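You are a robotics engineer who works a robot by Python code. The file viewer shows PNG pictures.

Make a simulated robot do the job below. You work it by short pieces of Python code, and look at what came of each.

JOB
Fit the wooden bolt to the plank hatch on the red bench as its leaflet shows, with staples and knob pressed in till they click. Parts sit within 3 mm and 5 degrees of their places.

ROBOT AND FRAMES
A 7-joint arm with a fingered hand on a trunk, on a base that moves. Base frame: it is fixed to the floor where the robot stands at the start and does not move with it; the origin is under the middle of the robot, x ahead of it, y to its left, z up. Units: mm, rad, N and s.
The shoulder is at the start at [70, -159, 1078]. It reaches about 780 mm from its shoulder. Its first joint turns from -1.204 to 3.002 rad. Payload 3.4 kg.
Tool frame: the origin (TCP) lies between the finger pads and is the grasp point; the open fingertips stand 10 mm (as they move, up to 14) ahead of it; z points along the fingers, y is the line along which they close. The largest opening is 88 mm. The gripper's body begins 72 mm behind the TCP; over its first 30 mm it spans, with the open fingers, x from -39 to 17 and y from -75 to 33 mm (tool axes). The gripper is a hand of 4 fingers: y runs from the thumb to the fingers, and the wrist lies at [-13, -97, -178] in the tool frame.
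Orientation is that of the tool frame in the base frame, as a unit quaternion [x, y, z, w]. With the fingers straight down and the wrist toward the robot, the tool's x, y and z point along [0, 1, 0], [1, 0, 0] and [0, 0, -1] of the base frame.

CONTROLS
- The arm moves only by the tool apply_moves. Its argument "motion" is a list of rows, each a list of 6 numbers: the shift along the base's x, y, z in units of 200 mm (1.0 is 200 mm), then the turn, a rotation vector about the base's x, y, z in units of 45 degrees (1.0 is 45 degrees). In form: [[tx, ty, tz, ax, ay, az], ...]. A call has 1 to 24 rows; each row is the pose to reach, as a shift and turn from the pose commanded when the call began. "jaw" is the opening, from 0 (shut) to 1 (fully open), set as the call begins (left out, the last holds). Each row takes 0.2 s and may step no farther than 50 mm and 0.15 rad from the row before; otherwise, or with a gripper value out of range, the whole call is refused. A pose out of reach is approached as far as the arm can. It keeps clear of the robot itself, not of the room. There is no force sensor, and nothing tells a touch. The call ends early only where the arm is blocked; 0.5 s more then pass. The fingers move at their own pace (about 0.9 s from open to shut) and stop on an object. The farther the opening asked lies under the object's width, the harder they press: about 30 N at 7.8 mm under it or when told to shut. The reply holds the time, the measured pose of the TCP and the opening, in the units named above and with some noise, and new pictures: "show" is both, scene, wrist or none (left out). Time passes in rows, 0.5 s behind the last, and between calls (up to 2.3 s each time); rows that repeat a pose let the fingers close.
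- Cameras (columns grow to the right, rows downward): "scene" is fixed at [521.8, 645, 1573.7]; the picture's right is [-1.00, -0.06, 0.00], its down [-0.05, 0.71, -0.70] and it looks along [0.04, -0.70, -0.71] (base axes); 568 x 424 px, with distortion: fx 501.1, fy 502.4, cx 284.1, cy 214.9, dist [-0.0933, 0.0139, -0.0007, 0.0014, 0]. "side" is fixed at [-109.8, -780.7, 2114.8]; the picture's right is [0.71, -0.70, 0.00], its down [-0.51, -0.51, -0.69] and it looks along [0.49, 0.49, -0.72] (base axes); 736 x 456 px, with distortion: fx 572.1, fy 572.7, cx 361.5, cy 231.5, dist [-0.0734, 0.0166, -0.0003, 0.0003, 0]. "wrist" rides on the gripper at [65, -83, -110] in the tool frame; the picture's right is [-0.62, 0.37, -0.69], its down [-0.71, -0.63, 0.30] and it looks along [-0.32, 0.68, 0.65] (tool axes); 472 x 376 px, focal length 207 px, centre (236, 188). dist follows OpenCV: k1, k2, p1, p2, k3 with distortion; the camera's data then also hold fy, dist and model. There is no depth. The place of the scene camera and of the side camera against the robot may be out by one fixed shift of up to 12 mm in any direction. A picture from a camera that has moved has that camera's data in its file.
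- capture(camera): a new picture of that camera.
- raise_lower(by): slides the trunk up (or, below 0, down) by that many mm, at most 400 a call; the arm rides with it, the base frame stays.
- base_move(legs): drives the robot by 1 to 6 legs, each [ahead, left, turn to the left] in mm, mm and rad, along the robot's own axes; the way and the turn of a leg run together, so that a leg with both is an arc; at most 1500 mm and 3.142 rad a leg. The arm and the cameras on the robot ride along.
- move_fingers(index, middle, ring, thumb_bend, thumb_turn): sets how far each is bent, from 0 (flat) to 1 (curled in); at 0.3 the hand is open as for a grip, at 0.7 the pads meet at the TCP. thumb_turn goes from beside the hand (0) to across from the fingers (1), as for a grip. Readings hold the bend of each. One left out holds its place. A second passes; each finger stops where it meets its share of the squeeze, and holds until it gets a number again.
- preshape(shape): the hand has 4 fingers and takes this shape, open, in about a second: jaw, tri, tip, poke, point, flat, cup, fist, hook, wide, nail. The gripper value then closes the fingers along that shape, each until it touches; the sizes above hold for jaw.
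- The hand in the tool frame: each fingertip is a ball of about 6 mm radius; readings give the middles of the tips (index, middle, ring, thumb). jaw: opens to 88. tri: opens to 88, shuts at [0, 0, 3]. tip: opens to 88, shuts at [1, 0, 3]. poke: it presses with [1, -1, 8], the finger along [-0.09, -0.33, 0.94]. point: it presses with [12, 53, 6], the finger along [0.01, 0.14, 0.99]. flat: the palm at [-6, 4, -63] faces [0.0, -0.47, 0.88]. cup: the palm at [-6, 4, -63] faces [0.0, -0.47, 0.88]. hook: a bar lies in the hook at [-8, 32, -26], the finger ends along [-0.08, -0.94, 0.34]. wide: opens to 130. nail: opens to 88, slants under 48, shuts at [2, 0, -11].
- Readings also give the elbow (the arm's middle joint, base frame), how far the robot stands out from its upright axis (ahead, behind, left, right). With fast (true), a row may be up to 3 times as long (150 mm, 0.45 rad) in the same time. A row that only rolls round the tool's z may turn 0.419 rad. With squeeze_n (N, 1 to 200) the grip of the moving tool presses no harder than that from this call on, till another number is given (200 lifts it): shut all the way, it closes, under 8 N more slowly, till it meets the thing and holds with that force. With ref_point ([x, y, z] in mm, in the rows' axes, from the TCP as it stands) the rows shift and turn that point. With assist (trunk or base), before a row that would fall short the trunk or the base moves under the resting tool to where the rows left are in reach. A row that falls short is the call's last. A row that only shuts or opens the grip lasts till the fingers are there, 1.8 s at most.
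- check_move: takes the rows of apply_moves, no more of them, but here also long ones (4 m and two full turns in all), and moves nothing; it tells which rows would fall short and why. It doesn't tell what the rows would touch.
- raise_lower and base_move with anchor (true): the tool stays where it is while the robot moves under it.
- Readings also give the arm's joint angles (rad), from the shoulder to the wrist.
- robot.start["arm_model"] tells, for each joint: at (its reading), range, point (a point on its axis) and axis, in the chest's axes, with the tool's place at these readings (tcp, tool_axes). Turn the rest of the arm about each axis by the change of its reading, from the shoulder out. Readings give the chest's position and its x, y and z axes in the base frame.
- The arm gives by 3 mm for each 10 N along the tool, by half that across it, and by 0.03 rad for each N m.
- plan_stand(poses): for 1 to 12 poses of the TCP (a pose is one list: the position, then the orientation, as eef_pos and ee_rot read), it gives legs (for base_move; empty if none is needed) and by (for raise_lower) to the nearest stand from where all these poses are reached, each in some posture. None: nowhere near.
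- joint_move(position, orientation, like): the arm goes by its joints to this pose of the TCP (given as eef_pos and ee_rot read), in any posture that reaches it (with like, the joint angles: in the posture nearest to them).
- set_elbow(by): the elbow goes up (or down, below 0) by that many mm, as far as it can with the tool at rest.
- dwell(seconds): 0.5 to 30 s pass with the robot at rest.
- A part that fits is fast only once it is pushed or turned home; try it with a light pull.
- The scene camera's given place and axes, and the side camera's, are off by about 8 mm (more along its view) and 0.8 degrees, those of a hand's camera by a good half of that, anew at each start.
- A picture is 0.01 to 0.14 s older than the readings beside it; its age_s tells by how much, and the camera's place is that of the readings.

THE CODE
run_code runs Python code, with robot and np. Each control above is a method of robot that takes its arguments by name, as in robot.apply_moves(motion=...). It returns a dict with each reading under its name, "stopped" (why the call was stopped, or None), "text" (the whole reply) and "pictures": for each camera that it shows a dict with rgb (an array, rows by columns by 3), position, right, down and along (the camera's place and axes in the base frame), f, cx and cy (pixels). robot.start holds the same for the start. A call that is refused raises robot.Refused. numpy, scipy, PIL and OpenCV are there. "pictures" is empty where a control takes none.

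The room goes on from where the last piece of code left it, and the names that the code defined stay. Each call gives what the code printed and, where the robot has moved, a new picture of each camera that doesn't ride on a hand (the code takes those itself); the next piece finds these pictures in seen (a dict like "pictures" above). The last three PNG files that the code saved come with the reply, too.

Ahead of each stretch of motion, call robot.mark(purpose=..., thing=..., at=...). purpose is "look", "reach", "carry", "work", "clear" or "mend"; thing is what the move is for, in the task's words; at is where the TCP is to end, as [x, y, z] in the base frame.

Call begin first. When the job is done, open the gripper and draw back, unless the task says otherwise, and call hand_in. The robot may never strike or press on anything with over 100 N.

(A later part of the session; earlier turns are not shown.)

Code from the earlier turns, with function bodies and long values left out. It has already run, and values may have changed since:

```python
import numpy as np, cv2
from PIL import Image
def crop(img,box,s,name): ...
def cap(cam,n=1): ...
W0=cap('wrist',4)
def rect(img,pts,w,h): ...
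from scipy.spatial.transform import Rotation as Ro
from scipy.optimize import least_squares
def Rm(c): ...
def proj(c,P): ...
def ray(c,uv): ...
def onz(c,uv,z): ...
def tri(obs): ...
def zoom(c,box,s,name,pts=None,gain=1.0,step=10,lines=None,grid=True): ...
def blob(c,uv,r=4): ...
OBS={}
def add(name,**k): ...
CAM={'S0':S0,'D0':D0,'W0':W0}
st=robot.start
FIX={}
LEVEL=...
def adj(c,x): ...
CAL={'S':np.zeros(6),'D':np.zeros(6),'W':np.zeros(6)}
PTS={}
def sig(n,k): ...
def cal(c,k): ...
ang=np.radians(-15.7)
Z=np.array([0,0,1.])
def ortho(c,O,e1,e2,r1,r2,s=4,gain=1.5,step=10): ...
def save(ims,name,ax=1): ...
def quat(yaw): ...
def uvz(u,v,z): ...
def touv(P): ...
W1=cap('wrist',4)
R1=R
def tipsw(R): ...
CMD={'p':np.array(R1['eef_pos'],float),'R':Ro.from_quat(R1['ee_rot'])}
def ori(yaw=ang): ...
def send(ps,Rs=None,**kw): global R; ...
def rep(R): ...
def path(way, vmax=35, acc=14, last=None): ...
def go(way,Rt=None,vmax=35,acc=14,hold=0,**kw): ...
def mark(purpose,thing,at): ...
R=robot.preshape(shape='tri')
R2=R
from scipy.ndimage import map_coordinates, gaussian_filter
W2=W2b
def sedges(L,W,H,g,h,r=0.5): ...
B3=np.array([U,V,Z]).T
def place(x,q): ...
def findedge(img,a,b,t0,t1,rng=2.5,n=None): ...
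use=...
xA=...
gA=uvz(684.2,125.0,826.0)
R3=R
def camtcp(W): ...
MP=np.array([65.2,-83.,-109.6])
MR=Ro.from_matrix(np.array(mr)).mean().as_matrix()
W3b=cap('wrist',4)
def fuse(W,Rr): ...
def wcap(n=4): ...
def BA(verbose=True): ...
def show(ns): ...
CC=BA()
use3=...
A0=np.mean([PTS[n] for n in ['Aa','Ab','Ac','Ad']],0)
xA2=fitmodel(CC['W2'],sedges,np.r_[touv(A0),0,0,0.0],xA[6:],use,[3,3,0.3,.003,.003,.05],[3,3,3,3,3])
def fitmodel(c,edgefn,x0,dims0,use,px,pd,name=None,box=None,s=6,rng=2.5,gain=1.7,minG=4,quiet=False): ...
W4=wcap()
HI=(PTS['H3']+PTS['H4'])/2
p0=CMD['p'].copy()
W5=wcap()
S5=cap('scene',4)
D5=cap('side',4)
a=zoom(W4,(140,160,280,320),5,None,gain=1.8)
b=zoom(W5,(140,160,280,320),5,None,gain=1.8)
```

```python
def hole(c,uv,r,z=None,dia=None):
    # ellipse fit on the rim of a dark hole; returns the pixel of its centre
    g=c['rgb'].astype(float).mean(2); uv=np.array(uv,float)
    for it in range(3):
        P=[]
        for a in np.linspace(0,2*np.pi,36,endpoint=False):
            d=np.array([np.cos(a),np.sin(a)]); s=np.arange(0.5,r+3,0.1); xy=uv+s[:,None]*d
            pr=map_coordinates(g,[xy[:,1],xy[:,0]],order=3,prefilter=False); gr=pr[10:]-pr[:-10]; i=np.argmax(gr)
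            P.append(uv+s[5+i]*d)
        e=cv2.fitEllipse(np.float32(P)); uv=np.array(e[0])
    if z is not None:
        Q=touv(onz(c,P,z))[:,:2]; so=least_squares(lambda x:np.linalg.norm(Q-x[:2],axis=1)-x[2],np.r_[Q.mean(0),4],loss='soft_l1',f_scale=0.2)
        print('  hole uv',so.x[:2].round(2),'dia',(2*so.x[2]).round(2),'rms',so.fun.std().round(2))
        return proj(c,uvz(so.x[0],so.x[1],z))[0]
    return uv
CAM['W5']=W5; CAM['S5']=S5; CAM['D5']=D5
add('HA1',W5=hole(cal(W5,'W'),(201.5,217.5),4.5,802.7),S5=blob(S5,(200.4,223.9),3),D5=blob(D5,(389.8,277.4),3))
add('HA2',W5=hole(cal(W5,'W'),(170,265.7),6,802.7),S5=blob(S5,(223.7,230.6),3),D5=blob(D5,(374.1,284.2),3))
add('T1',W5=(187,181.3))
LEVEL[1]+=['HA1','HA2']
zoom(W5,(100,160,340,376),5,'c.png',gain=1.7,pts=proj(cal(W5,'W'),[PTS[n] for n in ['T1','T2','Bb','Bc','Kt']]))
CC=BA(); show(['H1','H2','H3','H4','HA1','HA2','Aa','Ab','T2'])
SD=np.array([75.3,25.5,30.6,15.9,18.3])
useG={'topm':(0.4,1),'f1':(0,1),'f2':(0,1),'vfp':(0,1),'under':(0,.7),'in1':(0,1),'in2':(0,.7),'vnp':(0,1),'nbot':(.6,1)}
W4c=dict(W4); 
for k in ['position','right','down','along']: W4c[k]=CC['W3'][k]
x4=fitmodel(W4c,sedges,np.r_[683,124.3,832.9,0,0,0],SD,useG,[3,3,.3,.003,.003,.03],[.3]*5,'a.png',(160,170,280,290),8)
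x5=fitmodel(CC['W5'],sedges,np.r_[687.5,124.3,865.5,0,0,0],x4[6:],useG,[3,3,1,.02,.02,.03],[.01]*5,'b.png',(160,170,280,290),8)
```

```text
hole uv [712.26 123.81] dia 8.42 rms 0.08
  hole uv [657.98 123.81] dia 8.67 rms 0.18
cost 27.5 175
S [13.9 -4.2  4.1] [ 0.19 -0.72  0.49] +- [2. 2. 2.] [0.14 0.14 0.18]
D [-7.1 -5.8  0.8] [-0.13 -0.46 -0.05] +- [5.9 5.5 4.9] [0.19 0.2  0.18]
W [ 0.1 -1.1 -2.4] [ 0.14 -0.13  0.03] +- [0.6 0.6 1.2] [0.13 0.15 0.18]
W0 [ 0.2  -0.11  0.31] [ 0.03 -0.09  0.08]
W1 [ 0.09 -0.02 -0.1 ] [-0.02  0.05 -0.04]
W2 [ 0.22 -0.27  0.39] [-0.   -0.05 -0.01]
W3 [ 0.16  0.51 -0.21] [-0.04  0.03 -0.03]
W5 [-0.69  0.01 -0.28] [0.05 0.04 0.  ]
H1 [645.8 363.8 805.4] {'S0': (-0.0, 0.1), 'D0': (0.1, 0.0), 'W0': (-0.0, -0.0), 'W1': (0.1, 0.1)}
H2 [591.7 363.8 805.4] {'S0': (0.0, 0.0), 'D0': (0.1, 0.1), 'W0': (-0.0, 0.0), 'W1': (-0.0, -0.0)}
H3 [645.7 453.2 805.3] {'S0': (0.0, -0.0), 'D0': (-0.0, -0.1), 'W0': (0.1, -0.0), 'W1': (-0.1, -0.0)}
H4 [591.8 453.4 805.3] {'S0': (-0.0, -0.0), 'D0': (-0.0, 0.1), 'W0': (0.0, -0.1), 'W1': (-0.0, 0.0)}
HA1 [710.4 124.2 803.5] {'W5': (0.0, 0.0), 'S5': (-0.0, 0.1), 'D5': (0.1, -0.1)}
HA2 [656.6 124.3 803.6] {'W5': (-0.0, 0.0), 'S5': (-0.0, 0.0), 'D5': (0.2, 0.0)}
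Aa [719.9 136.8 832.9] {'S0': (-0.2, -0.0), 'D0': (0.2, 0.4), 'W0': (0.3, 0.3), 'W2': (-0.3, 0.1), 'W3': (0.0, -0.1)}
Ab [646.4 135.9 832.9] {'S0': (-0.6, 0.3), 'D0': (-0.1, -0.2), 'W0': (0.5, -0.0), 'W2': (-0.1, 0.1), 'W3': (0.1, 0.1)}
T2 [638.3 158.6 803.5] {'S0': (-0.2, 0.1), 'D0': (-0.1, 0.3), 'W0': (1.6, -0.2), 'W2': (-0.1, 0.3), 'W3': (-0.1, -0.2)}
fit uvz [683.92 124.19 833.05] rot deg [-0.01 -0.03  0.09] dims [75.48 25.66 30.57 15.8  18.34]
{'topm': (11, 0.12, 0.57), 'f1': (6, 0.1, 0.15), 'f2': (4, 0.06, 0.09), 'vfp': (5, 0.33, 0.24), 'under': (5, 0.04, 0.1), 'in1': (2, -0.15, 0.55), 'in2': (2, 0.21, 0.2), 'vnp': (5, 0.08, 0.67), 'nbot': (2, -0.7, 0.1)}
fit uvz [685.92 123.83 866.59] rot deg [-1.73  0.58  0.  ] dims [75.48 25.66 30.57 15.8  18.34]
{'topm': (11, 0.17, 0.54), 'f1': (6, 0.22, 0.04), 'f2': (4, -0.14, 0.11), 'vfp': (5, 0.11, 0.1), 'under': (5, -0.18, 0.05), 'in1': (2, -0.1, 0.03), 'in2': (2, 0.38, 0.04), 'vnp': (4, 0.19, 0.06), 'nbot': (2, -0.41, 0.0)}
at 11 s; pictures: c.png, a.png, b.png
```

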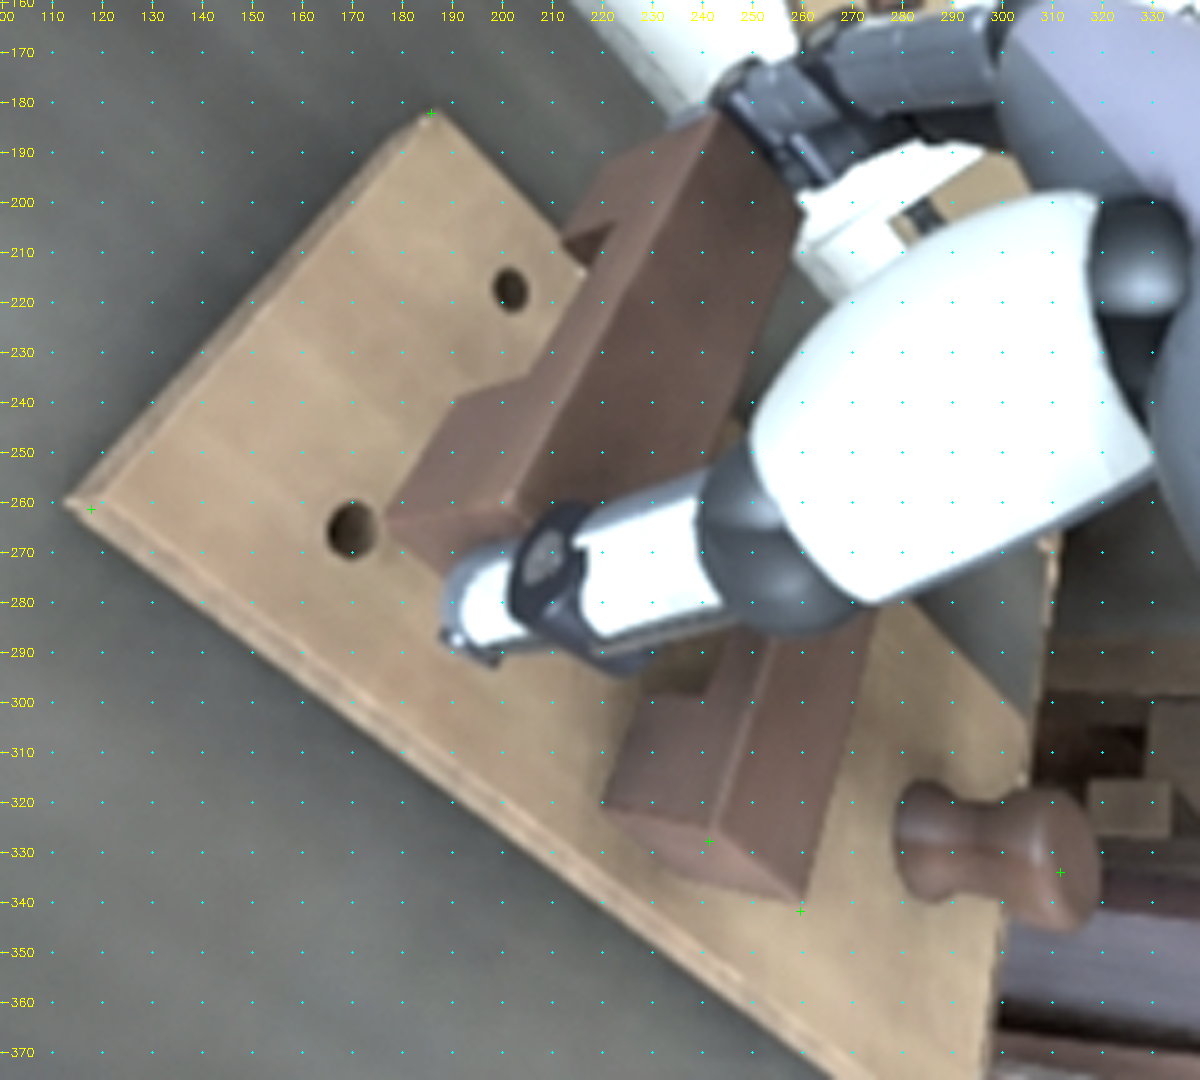

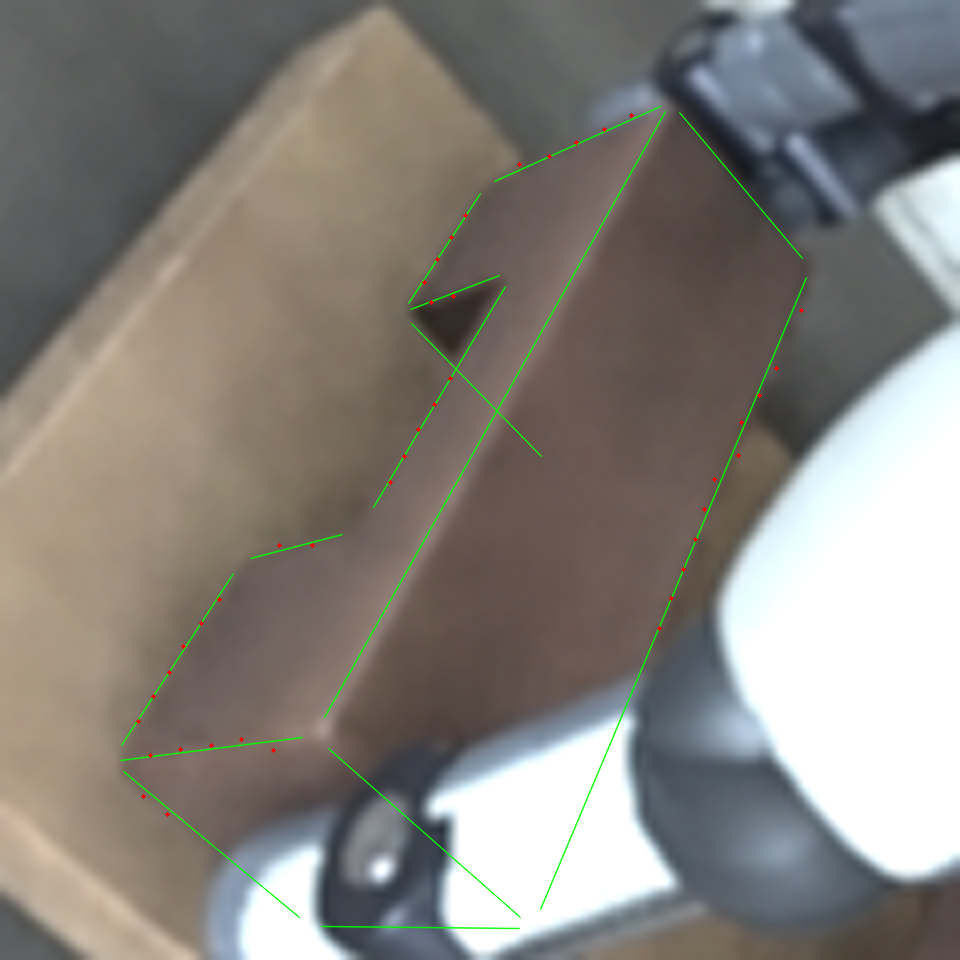

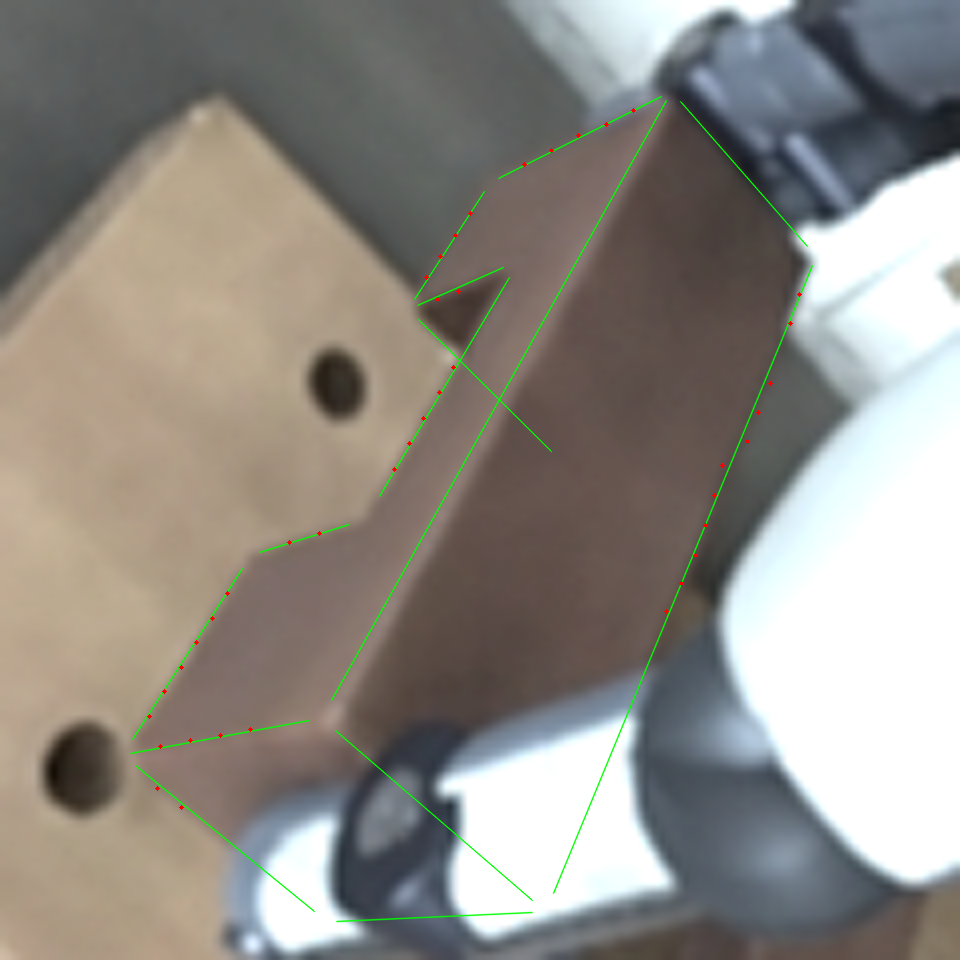

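```python
go([uvz(672,190,885),uvz(620.5,453.5,885),uvz(620.5,453.5,846)],vmax=40,acc=12)
W6=wcap(6); R6=R; S6=cap('scene',6); D6=cap('side',6)
zoom(W6,(100,140,340,376),5,'a.png',gain=1.5,pts=proj(cal(W6,'W'),[PTS[n] for n in ['H1','H2','H3','H4']]))
zoom(S6,(110,290,230,400),9,'b.png',gain=1.6)
zoom(D6,(280,175,360,250),12,'c.png',gain=1.3)
```

```text
t 14.7 stop None cmd [620.5 453.5 846. ] meas [619.4 456.7 847.2] rot uvz deg [0.07 0.09 0.26] open 70.8 bend [0.39, 0.39, 1.0, 0.39, 0.98] tips [[6.3, 40.3, 3.2], [-7.0, 39.8, 3.1], [-21.0, -4.4, -54.0], [0.5, -42.4, 3.3]]
at 15 s; pictures: scene, side, a.png, b.png, c.png
```

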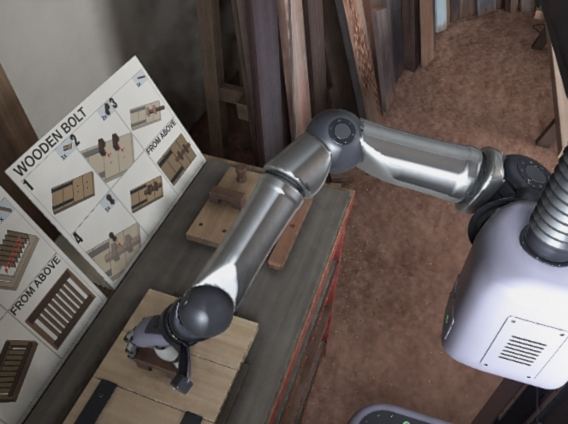

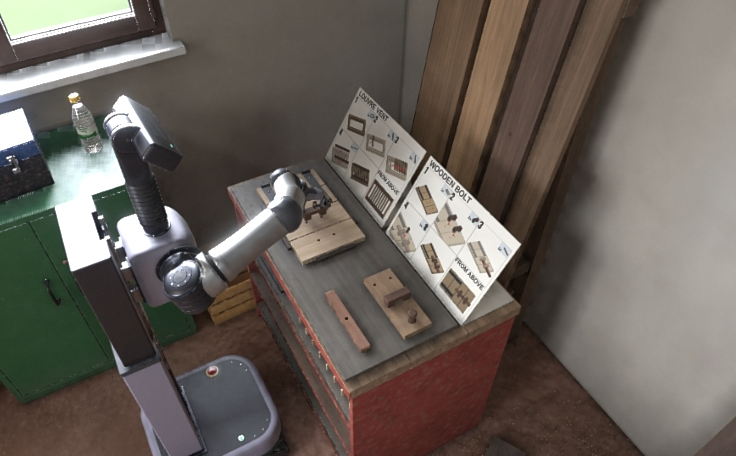

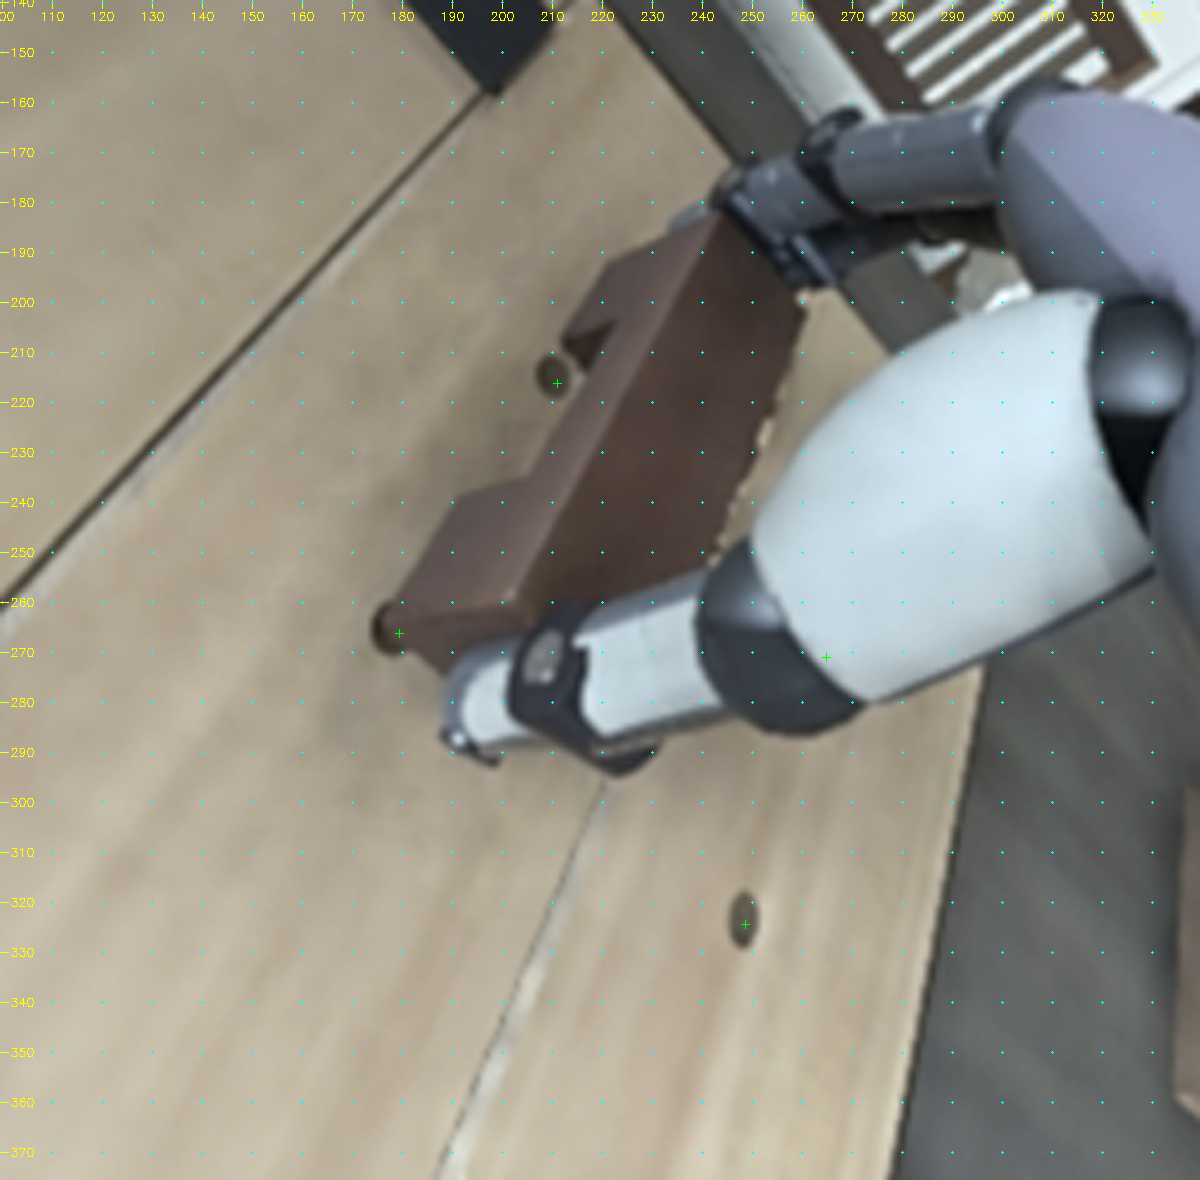

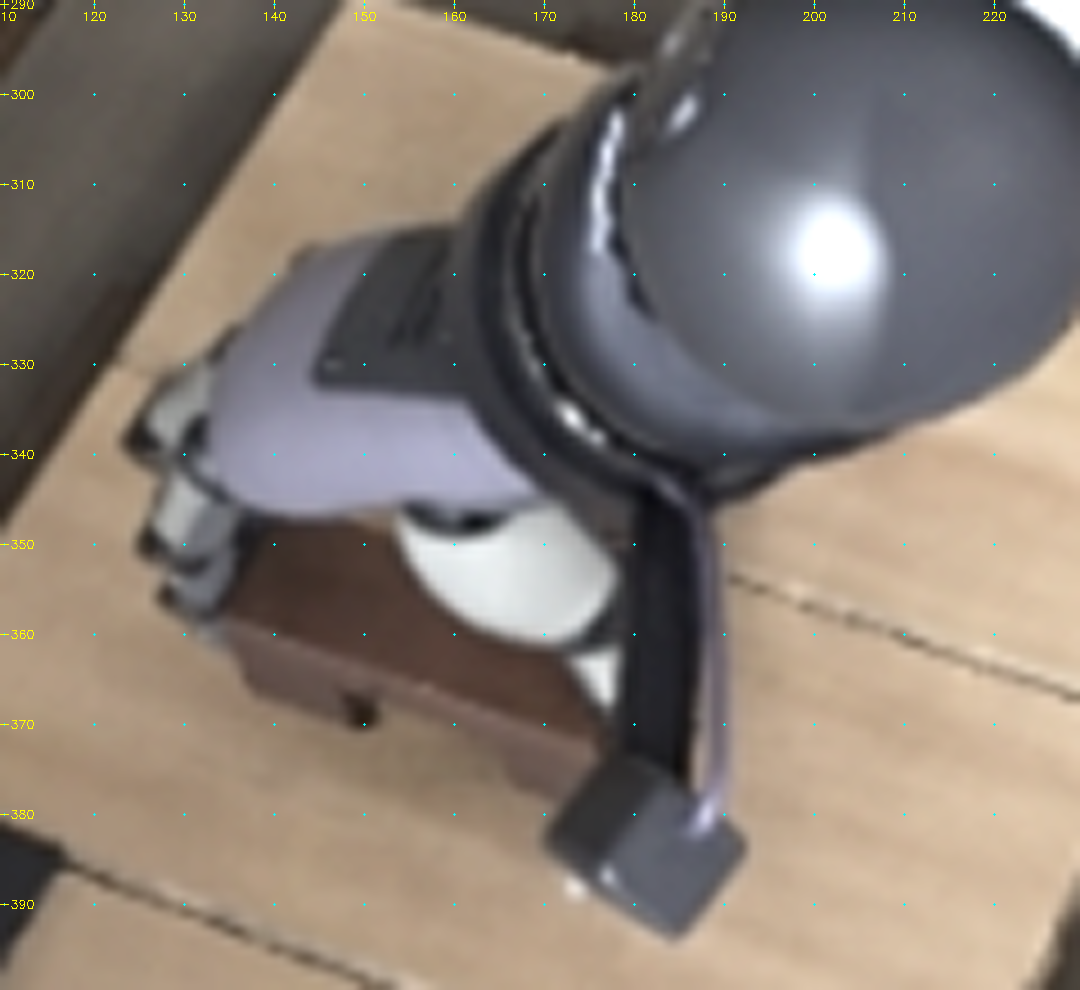

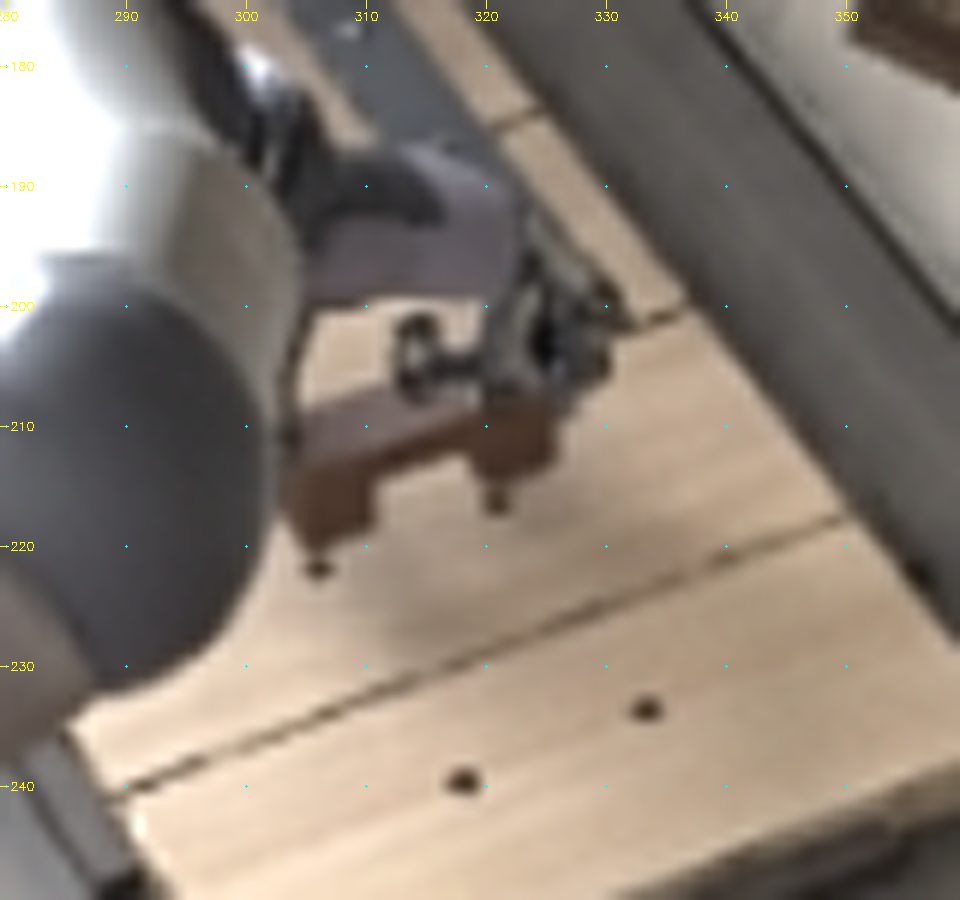

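```python
def holearc(c,uv,z,rad=4.25,a0=0,a1=360):
    # fit a circle of known radius to the part of the rim between two picture angles
    g=c['rgb'].astype(float).mean(2); ctr=touv(onz(c,uv,z))[0,:2]
    for it in range(3):
        P=[]; c0=proj(c,uvz(*ctr,z))[0]
        for a in np.linspace(0,2*np.pi,48,endpoint=False):
            q=proj(c,uvz(ctr[0]+rad*np.cos(a),ctr[1]+rad*np.sin(a),z))[0]; d=q-c0; rr=np.linalg.norm(d); d/=rr
            an=np.degrees(np.arctan2(d[1],d[0]))
            if (an-a0)%360>(a1-a0): continue
            s=np.arange(rr-2,rr+2,0.1); xy=c0+s[:,None]*d
            pr=map_coordinates(g,[xy[:,1],xy[:,0]],order=3,prefilter=False); gr=pr[10:]-pr[:-10]; i=np.argmax(gr); P.append(c0+s[5+i]*d)
        Q=touv(onz(c,P,z))[:,:2]; so=least_squares(lambda x:np.linalg.norm(Q-x,axis=1)-rad,ctr,loss='soft_l1',f_scale=0.2); ctr=so.x
    print('  arc uv',ctr.round(2),'rms',so.fun.std().round(2),len(P)); return proj(c,uvz(*ctr,z))[0]
CAM['W6']=W6; c=cal(W6,'W')
add('H3',W6=hole(c,(210,214.7),4.3,805.3)); add('H2',W6=hole(c,(248.3,323.5),5,805.3)); add('H4',W6=holearc(c,(178.7,265.2),805.3,4.2,85,265))
CC=BA(); show(['H1','H2','H3','H4'])
def allE(L,W,H,g,h,r=0.5):
    E=sedges(L,W,H,g,h,r); l,w,k=L/2,W/2,r
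    E.update({'m1':((-l+2,-w+k,-H+k),(-g-2,-w+k,-H+k)),'m2':((g+2,-w+k,-H+k),(l-2,-w+k,-H+k)),'vfm':((l-k,-w+k,-2),(l-k,-w+k,-H+2)),
      'mund':((-g+2,-w+k,-H+h+k),(g-2,-w+k,-H+h+k)),'mi1':((-g-k,-w+k,-H+2),(-g-k,-w+k,-H+h-2)),'mi2':((g+k,-w+k,-H+2),(g+k,-w+k,-H+h-2))})
    return E
def fitmulti(views,edgefn,x0,dims,px,name=None,minG=4):
    x=np.array(x0,float); xp=x.copy(); sg=np.array(px,float); E=edgefn(*dims)
    for it in range(4):
        M=[]
        for vi,(c,use,box,sp) in enumerate(views):
            img=c['rgb'].astype(float)
            for k,(t0,t1) in use.items():
                a,b=proj(c,place(x,E[k.rstrip('_')])); M+=[(vi,k.rstrip('_'),p) for p,g in findedge(img,a,b,t0,t1,2.0 if it<2 else 1.3) if g>minG]
        def raw(x):
            ab={}; r=[]
            for vi,k,p in M:
                if (vi,k) not in ab: ab[vi,k]=proj(views[vi][0],place(x,E[k]))
                a,b=ab[vi,k]; d=(b-a)/np.linalg.norm(b-a); r.append((d[0]*(p-a)[1]-d[1]*(p-a)[0]))
            return np.array(r)
        w=np.array([views[m[0]][3] for m in M])
        def f(x):
            r=raw(x)/w; return np.r_[np.sign(r)*np.sqrt(2*(np.sqrt(1+r*r)-1)),(x-xp)/sg]
        so=least_squares(f,x,x_scale=sg); x=so.x
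    res={}
    for (vi,k,p),r in zip(M,raw(x)): res.setdefault((vi,k),[]).append(r)
    print('multi uvz',x[:3].round(2),'rot deg',np.degrees(x[3:6]).round(2)); print({k:(len(v),round(float(np.mean(v)),2)) for k,v in res.items()})
    if name:
        ims=[]
        for vi,(c,use,box,sp) in enumerate(views):
            s=600//(box[3]-box[1]); im=zoom(c,box,s,None,gain=1.5,lines=[proj(c,place(x,E[k.rstrip('_')])) for k in use],grid=False)
            for v2,k,p in M:
                if v2==vi: cv2.circle(im,(int(round((p[0]-box[0]+.5)*s-.5)),int(round((p[1]-box[1]+.5)*s-.5))),2,(255,0,0),-1)
            ims.append(np.pad(im,((0,600-im.shape[0]),(0,0),(0,0))))
        save(ims,name)
    return x
def pegs(x,d=36): return touv(place(x,[(27,0,-d),(-27,0,-d)]))
SD=x4[6:]
x6=fitmodel(CC['W6'],sedges,np.r_[619.2,455,854.5,-0.02,0.01,0],SD,useG,[3,3,1.5,.02,.02,.03],[.01]*5,'b.png',(160,170,280,290),8)
print('pegs',pegs(x6).round(2))
useS={'f2':(0.3,1),'vfp':(0.2,1),'under':(0,.8),'topp':(0.1,1),'f1':(.5,1),'topm':(.55,.7)}
useD={'m1':(0.35,1),'m2':(0.4,1),'mund':(0.1,.9),'mi1':(0,1),'mi2':(0,1),'vfm':(.3,1),'topm':(0.05,.5),'topp':(0.1,.4)}
x6m=fitmulti([(CC['W6'],useG,(170,170,270,290),.5),(cal(S6,'S'),useS,(128,340,180,390),.3),(cal(D6,'D'),useD,(298,195,332,228),.3)],allE,x6[:6],SD,[3,3,3,.03,.03,.03],'a.png')
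print('pegs',pegs(x6m).round(2))
```

```text
hole uv [645.9  454.74] dia 8.03 rms 0.09
  hole uv [592.2  364.35] dia 8.2 rms 0.14
  arc uv [592.13 454.52] rms 0.03 24
cost 28.9 181
S [14.  -4.8  3.2] [ 0.24 -0.71  0.44] +- [2.  1.9 1.8] [0.13 0.14 0.15]
D [-7.3 -4.8 -0.3] [-0.17 -0.47 -0.08] +- [5.6 5.3 4.8] [0.18 0.19 0.16]
W [ 0.1 -1.  -2.3] [ 0.11 -0.12 -0.05] +- [0.6 0.6 1.2] [0.13 0.14 0.14]
W0 [ 0.13 -0.09  0.36] [ 0.03 -0.09  0.1 ]
W1 [0.03 0.13 0.1 ] [-0.03  0.05 -0.03]
W2 [ 0.25 -0.17  0.32] [-0.01 -0.04 -0.01]
W3 [ 0.22  0.67 -0.29] [-0.05  0.04 -0.03]
W5 [-0.65  0.15 -0.33] [ 0.04  0.05 -0.  ]
W6 [-0.01 -0.56 -0.08] [ 0.03 -0.03 -0.03]
H1 [646.1 364.2 805.2] {'S0': (-0.0, 0.1), 'D0': (0.1, 0.0), 'W0': (-0.0, -0.0), 'W1': (0.1, 0.1)}
H2 [592.  364.1 805.3] {'S0': (0.1, -0.0), 'D0': (0.1, 0.1), 'W0': (-0.0, 0.0), 'W1': (-0.0, -0.0), 'W6': (-0.1, -0.0)}
H3 [646.1 453.8 805. ] {'S0': (-0.0, 0.1), 'D0': (-0.0, -0.1), 'W0': (0.0, -0.0), 'W1': (-0.1, -0.1), 'W6': (0.1, 0.1)}
H4 [592.2 453.9 805.1] {'S0': (-0.0, -0.0), 'D0': (-0.0, 0.1), 'W0': (0.0, -0.0), 'W1': (-0.0, -0.0), 'W6': (0.0, 0.0)}
fit uvz [620.7  454.19 855.71] rot deg [-1.6   0.25  0.25] dims [75.48 25.66 30.57 15.8  18.34]
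{'topm': (12, 0.14, 0.45), 'f1': (6, 0.02, 0.26), 'f2': (4, -0.03, 0.07), 'vfp': (4, -0.07, 0.11), 'under': (4, -0.34, 0.16), 'in1': (2, -0.59, 0.06), 'in2': (1, 0.47, 0.0), 'vnp': (5, -0.16, 0.19), 'nbot': (1, 0.4, 0.0)}
pegs [[647.55 453.3  819.61]
 [593.55 453.07 819.85]]
multi uvz [621.43 452.95 855.01] rot deg [0.71 0.62 0.3 ]
{(0, 'topm'): (12, -0.09), (0, 'f1'): (6, 0.05), (0, 'f2'): (4, 0.12), (0, 'vfp'): (4, 0.23), (0, 'under'): (3, -0.88), (0, 'in1'): (3, -0.49), (0, 'in2'): (2, 0.18), (0, 'vnp'): (6, -0.16), (0, 'nbot'): (2, -0.27), (1, 'f2'): (2, 0.22), (1, 'vfp'): (2, 0.18), (1, 'under'): (3, -0.57), (1, 'topp'): (9, 0.39), (1, 'f1'): (2, 0.15), (2, 'm1'): (2, -0.28), (2, 'm2'): (2, 0.07), (2, 'mund'): (2, 0.07), (2, 'mi1'): (2, 0.06), (2, 'mi2'): (2, -0.99), (2, 'vfm'): (2, -0.41), (2, 'topm'): (2, -0.33), (2, 'topp'): (2, 0.27)}
pegs [[648.04 453.55 818.72]
 [594.04 453.26 819.3 ]]
at 15 s; pictures: b.png, a.png
```

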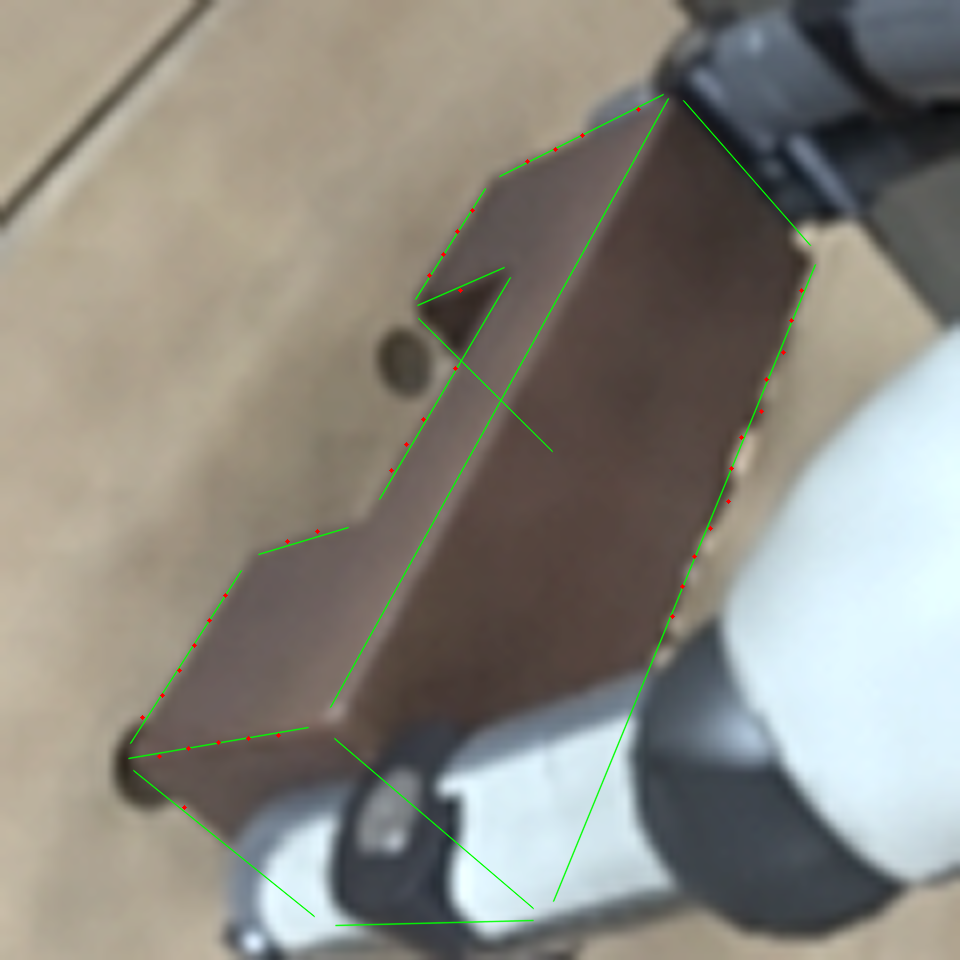

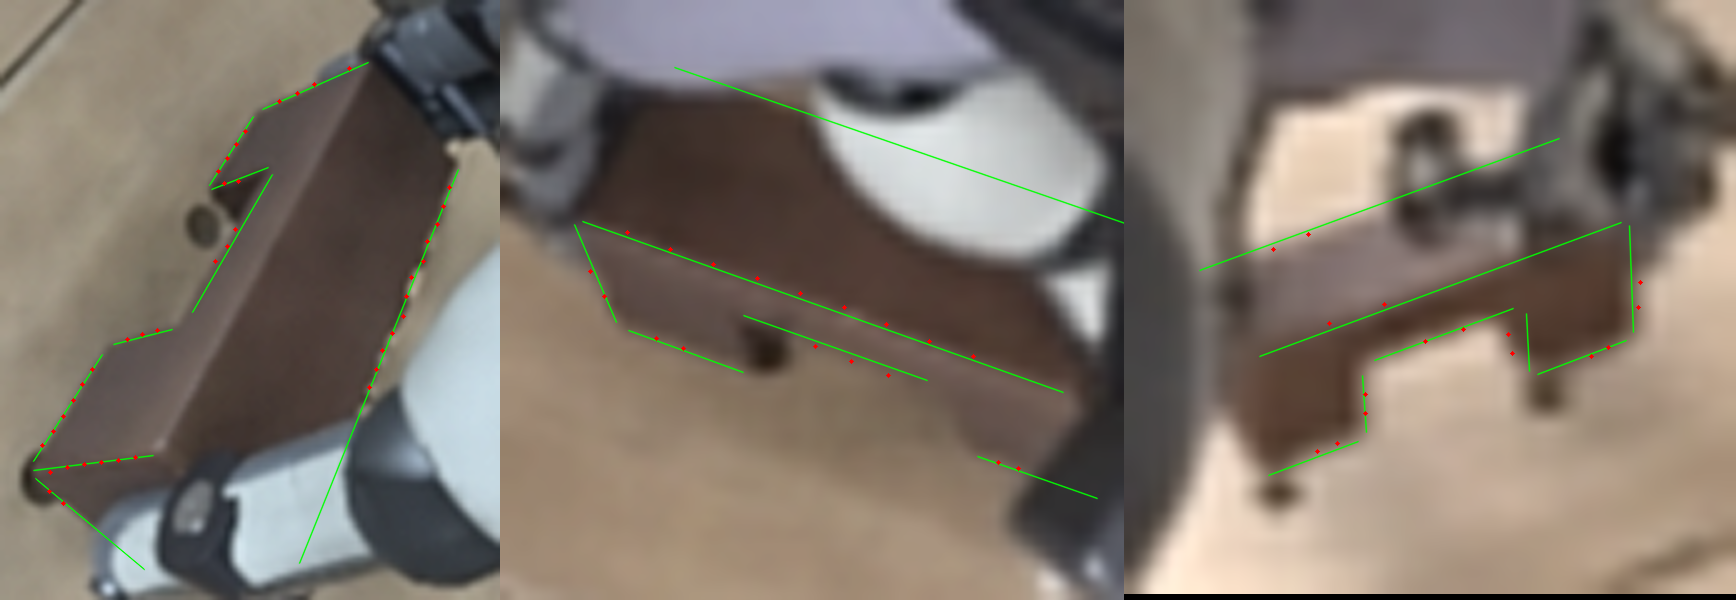

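```python
def hp(img,s1=0.8,s2=5):
    g=np.log(img.astype(float).mean(2)+8); return gaussian_filter(g,s1)-gaussian_filter(g,s2)
def handmask(extra=None):
    m=np.ones((376,472),np.uint8)
    cv2.fillPoly(m,[np.array([(160,262),(180,228),(200,200),(215,178),(240,160),(310,140),(472,200),(472,376),(380,376),(330,280),(270,300),(220,312),(180,312)])],0)
    if extra is not None: cv2.fillPoly(m,[np.array(extra)],0)
    m[:6]=0;m[-6:]=0;m[:,:6]=0;m[:,-6:]=0
    return m
def track(cref,cnew,z=805.1,ur=(512,724),vr=(313,540),mask=None,excl=(),verbose=True):
    # refine cnew's pose so that the hatch's top matches the picture cref
    mask=handmask() if mask is None else mask
    uu,vv=np.meshgrid(np.arange(*ur,0.8),np.arange(*vr,0.8)); k=np.ones(uu.size,bool); uu=uu.ravel(); vv=vv.ravel()
    for (a,b,c_,d) in excl: k&=~((uu>a)&(uu<b)&(vv>c_)&(vv<d))
    P=np.c_[uu,vv,np.full(uu.size,z)][k]@B3.T
    def ok(c):
        q=proj(c,P); i=np.round(q).astype(int); g=(i[:,0]>=0)&(i[:,0]<472)&(i[:,1]>=0)&(i[:,1]<376)&(((P-c['position'])@Rm(c)[2])>0); g[g]=mask[i[g,1],i[g,0]]>0; return g
    P=P[ok(cref)&ok(cnew)]; x=np.zeros(6)
    for s1 in (2.0,0.8):
        A=hp(cref['rgb'],s1); B=hp(cnew['rgb'],s1); q=proj(cref,P); a=map_coordinates(A,[q[:,1],q[:,0]],order=1)
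        def f(x):
            q=proj(adj(cnew,x),P); b=map_coordinates(B,[q[:,1],q[:,0]],order=1); r=(b-a)/0.02
            return np.r_[np.sign(r)*np.sqrt(2*(np.sqrt(1+r*r)-1))*0.25,x[:3]/1.5,x[3:]/0.004]
        so=least_squares(f,x,x_scale=[1,1,1,.005,.005,.005],diff_step=None); x=so.x
    c=adj(cnew,x)
    if verbose: print('track shift uvz',touv(c['position']-cnew['position']).round(2),'rot',np.degrees(x[3:]).round(2),'n',len(P),'rms',(so.fun.std()*4*0.02).round(4))
    return c
mark('carry','first staple',HI+Z*23)
p0=CMD['p'].copy()
send([p0+uvz(-0.9,0.35,-2.5),p0+uvz(-1.3,0.5,-5),p0+uvz(-1.3,0.5,-7)],[ori(ang-0.002),ori(ang-0.004),ori(ang-0.004)])
W7=wcap(6); R7=R
c7=track(CC['W6'],cal(W7,'W'))
x7=fitmodel(c7,sedges,x6[:6]+[-1.3,.5,-7,0,0,0],SD,useG,[3,3,1.5,.02,.02,.03],[.01]*5,'b.png',(160,170,280,290),8)
print('pegs',pegs(x7).round(2))
print('cam move',touv(c7['position']-CC['W6']['position']))
```

```text
t 15.7 stop None cmd [619.2 454.  839. ] meas [618.  455.2 840.5] rot uvz deg [ 0.   0.  -0.4] open 70.8 bend [0.39, 0.39, 1.0, 0.39, 0.98] tips [[6.3, 40.3, 3.2], [-7.0, 39.8, 3.1], [-21.0, -4.4, -54.0], [0.5, -42.4, 3.3]]
track shift uvz [0.99 0.14 0.23] rot [0.02 0.15 0.02] n 33015 rms 0.0113
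fit uvz [619.1  454.29 848.65] rot deg [-1.76  0.39 -0.11] dims [75.48 25.66 30.57 15.8  18.34]
{'topm': (12, 0.14, 0.41), 'f1': (6, -0.01, 0.13), 'f2': (4, -0.06, 0.08), 'vfp': (4, -0.23, 0.17), 'under': (5, -0.49, 0.23), 'in1': (2, -0.56, 0.01), 'in2': (2, 0.37, 0.19), 'vnp': (5, -0.19, 0.17), 'nbot': (2, 0.42, 0.04)}
pegs [[645.85 453.13 812.49]
 [591.85 453.24 812.86]]
cam move [-0.84434302  0.60097005 -6.80312234]
at 16 s; pictures: scene, side, b.png
```

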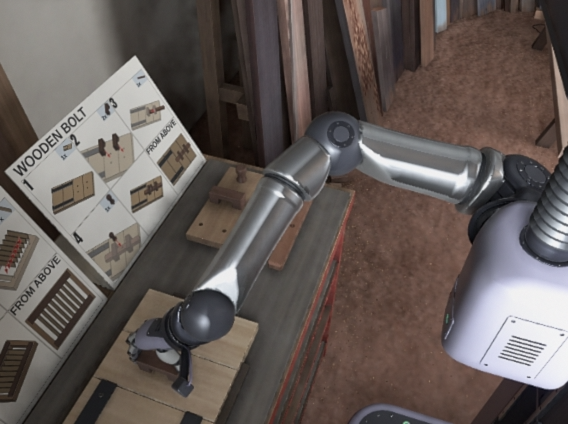

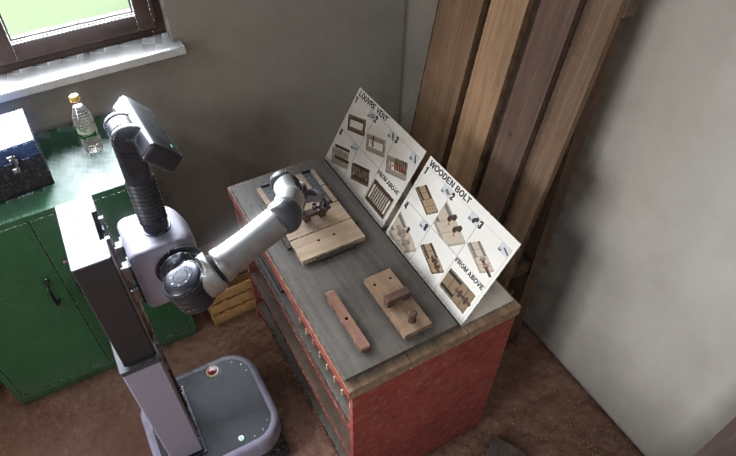

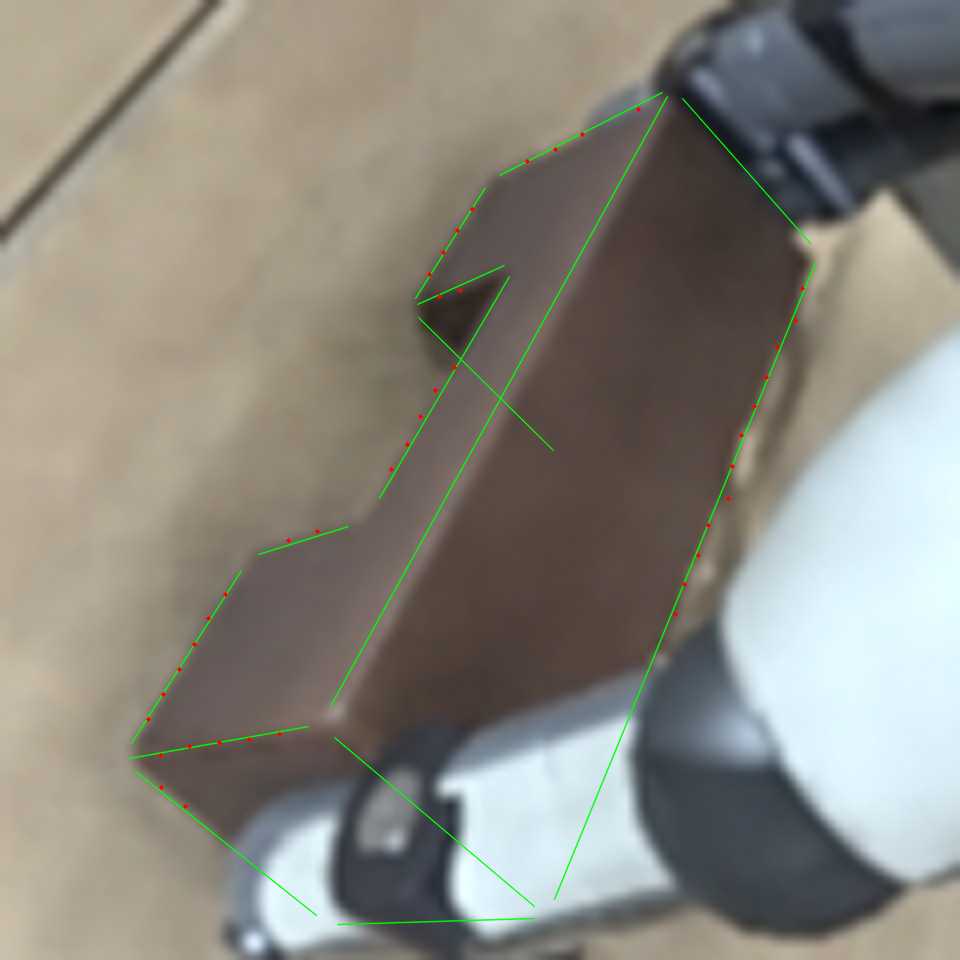

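```python
p0=CMD['p'].copy()
send([p0+uvz(0.2,0.5,-d) for d in (2,4,6,8,10,12)])
W8=wcap(6); R8=R
c8=track(CC['W6'],cal(W8,'W'))
x8=fitmodel(c8,sedges,x7[:6]+[0.2,.5,-10,0,0,0],SD,useG,[3,3,3,.03,.03,.03],[.01]*5,'b.png',(160,170,280,290),8)
print('pegs',pegs(x8).round(2))
print('cam move',touv(c8['position']-c7['position']))
D8=cap('side',6); zoom(D8,(290,190,345,240),16,'c.png',gain=1.3,grid=False)
```

```text
t 17.2 stop None cmd [619.4 454.5 827. ] meas [618.5 455.8 829. ] rot uvz deg [ 0.07  0.09 -0.31] open 70.8 bend [0.39, 0.39, 1.0, 0.39, 0.98] tips [[6.3, 40.3, 3.2], [-7.0, 39.8, 3.1], [-20.5, -2.6, -54.8], [0.5, -42.4, 3.3]]
track shift uvz [ 1.08 -0.44  0.6 ] rot [0.07 0.24 0.02] n 31762 rms 0.0117
fit uvz [619.13 454.62 837.7 ] rot deg [-1.03  0.68 -0.  ] dims [75.48 25.66 30.57 15.8  18.34]
{'topm': (12, 0.07, 0.18), 'f1': (6, -0.02, 0.21), 'f2': (4, -0.15, 0.11), 'vfp': (5, -0.15, 0.2), 'under': (5, -0.41, 0.48), 'in1': (2, -0.53, 0.05), 'in2': (2, 0.45, 0.15), 'vnp': (4, -0.26, 0.21), 'nbot': (2, 0.43, 0.05)}
pegs [[645.71 453.96 801.39]
 [591.71 453.97 802.03]]
cam move [  0.16503087   0.22897405 -10.87258158]
at 17 s; pictures: scene, side, b.png, c.png
```

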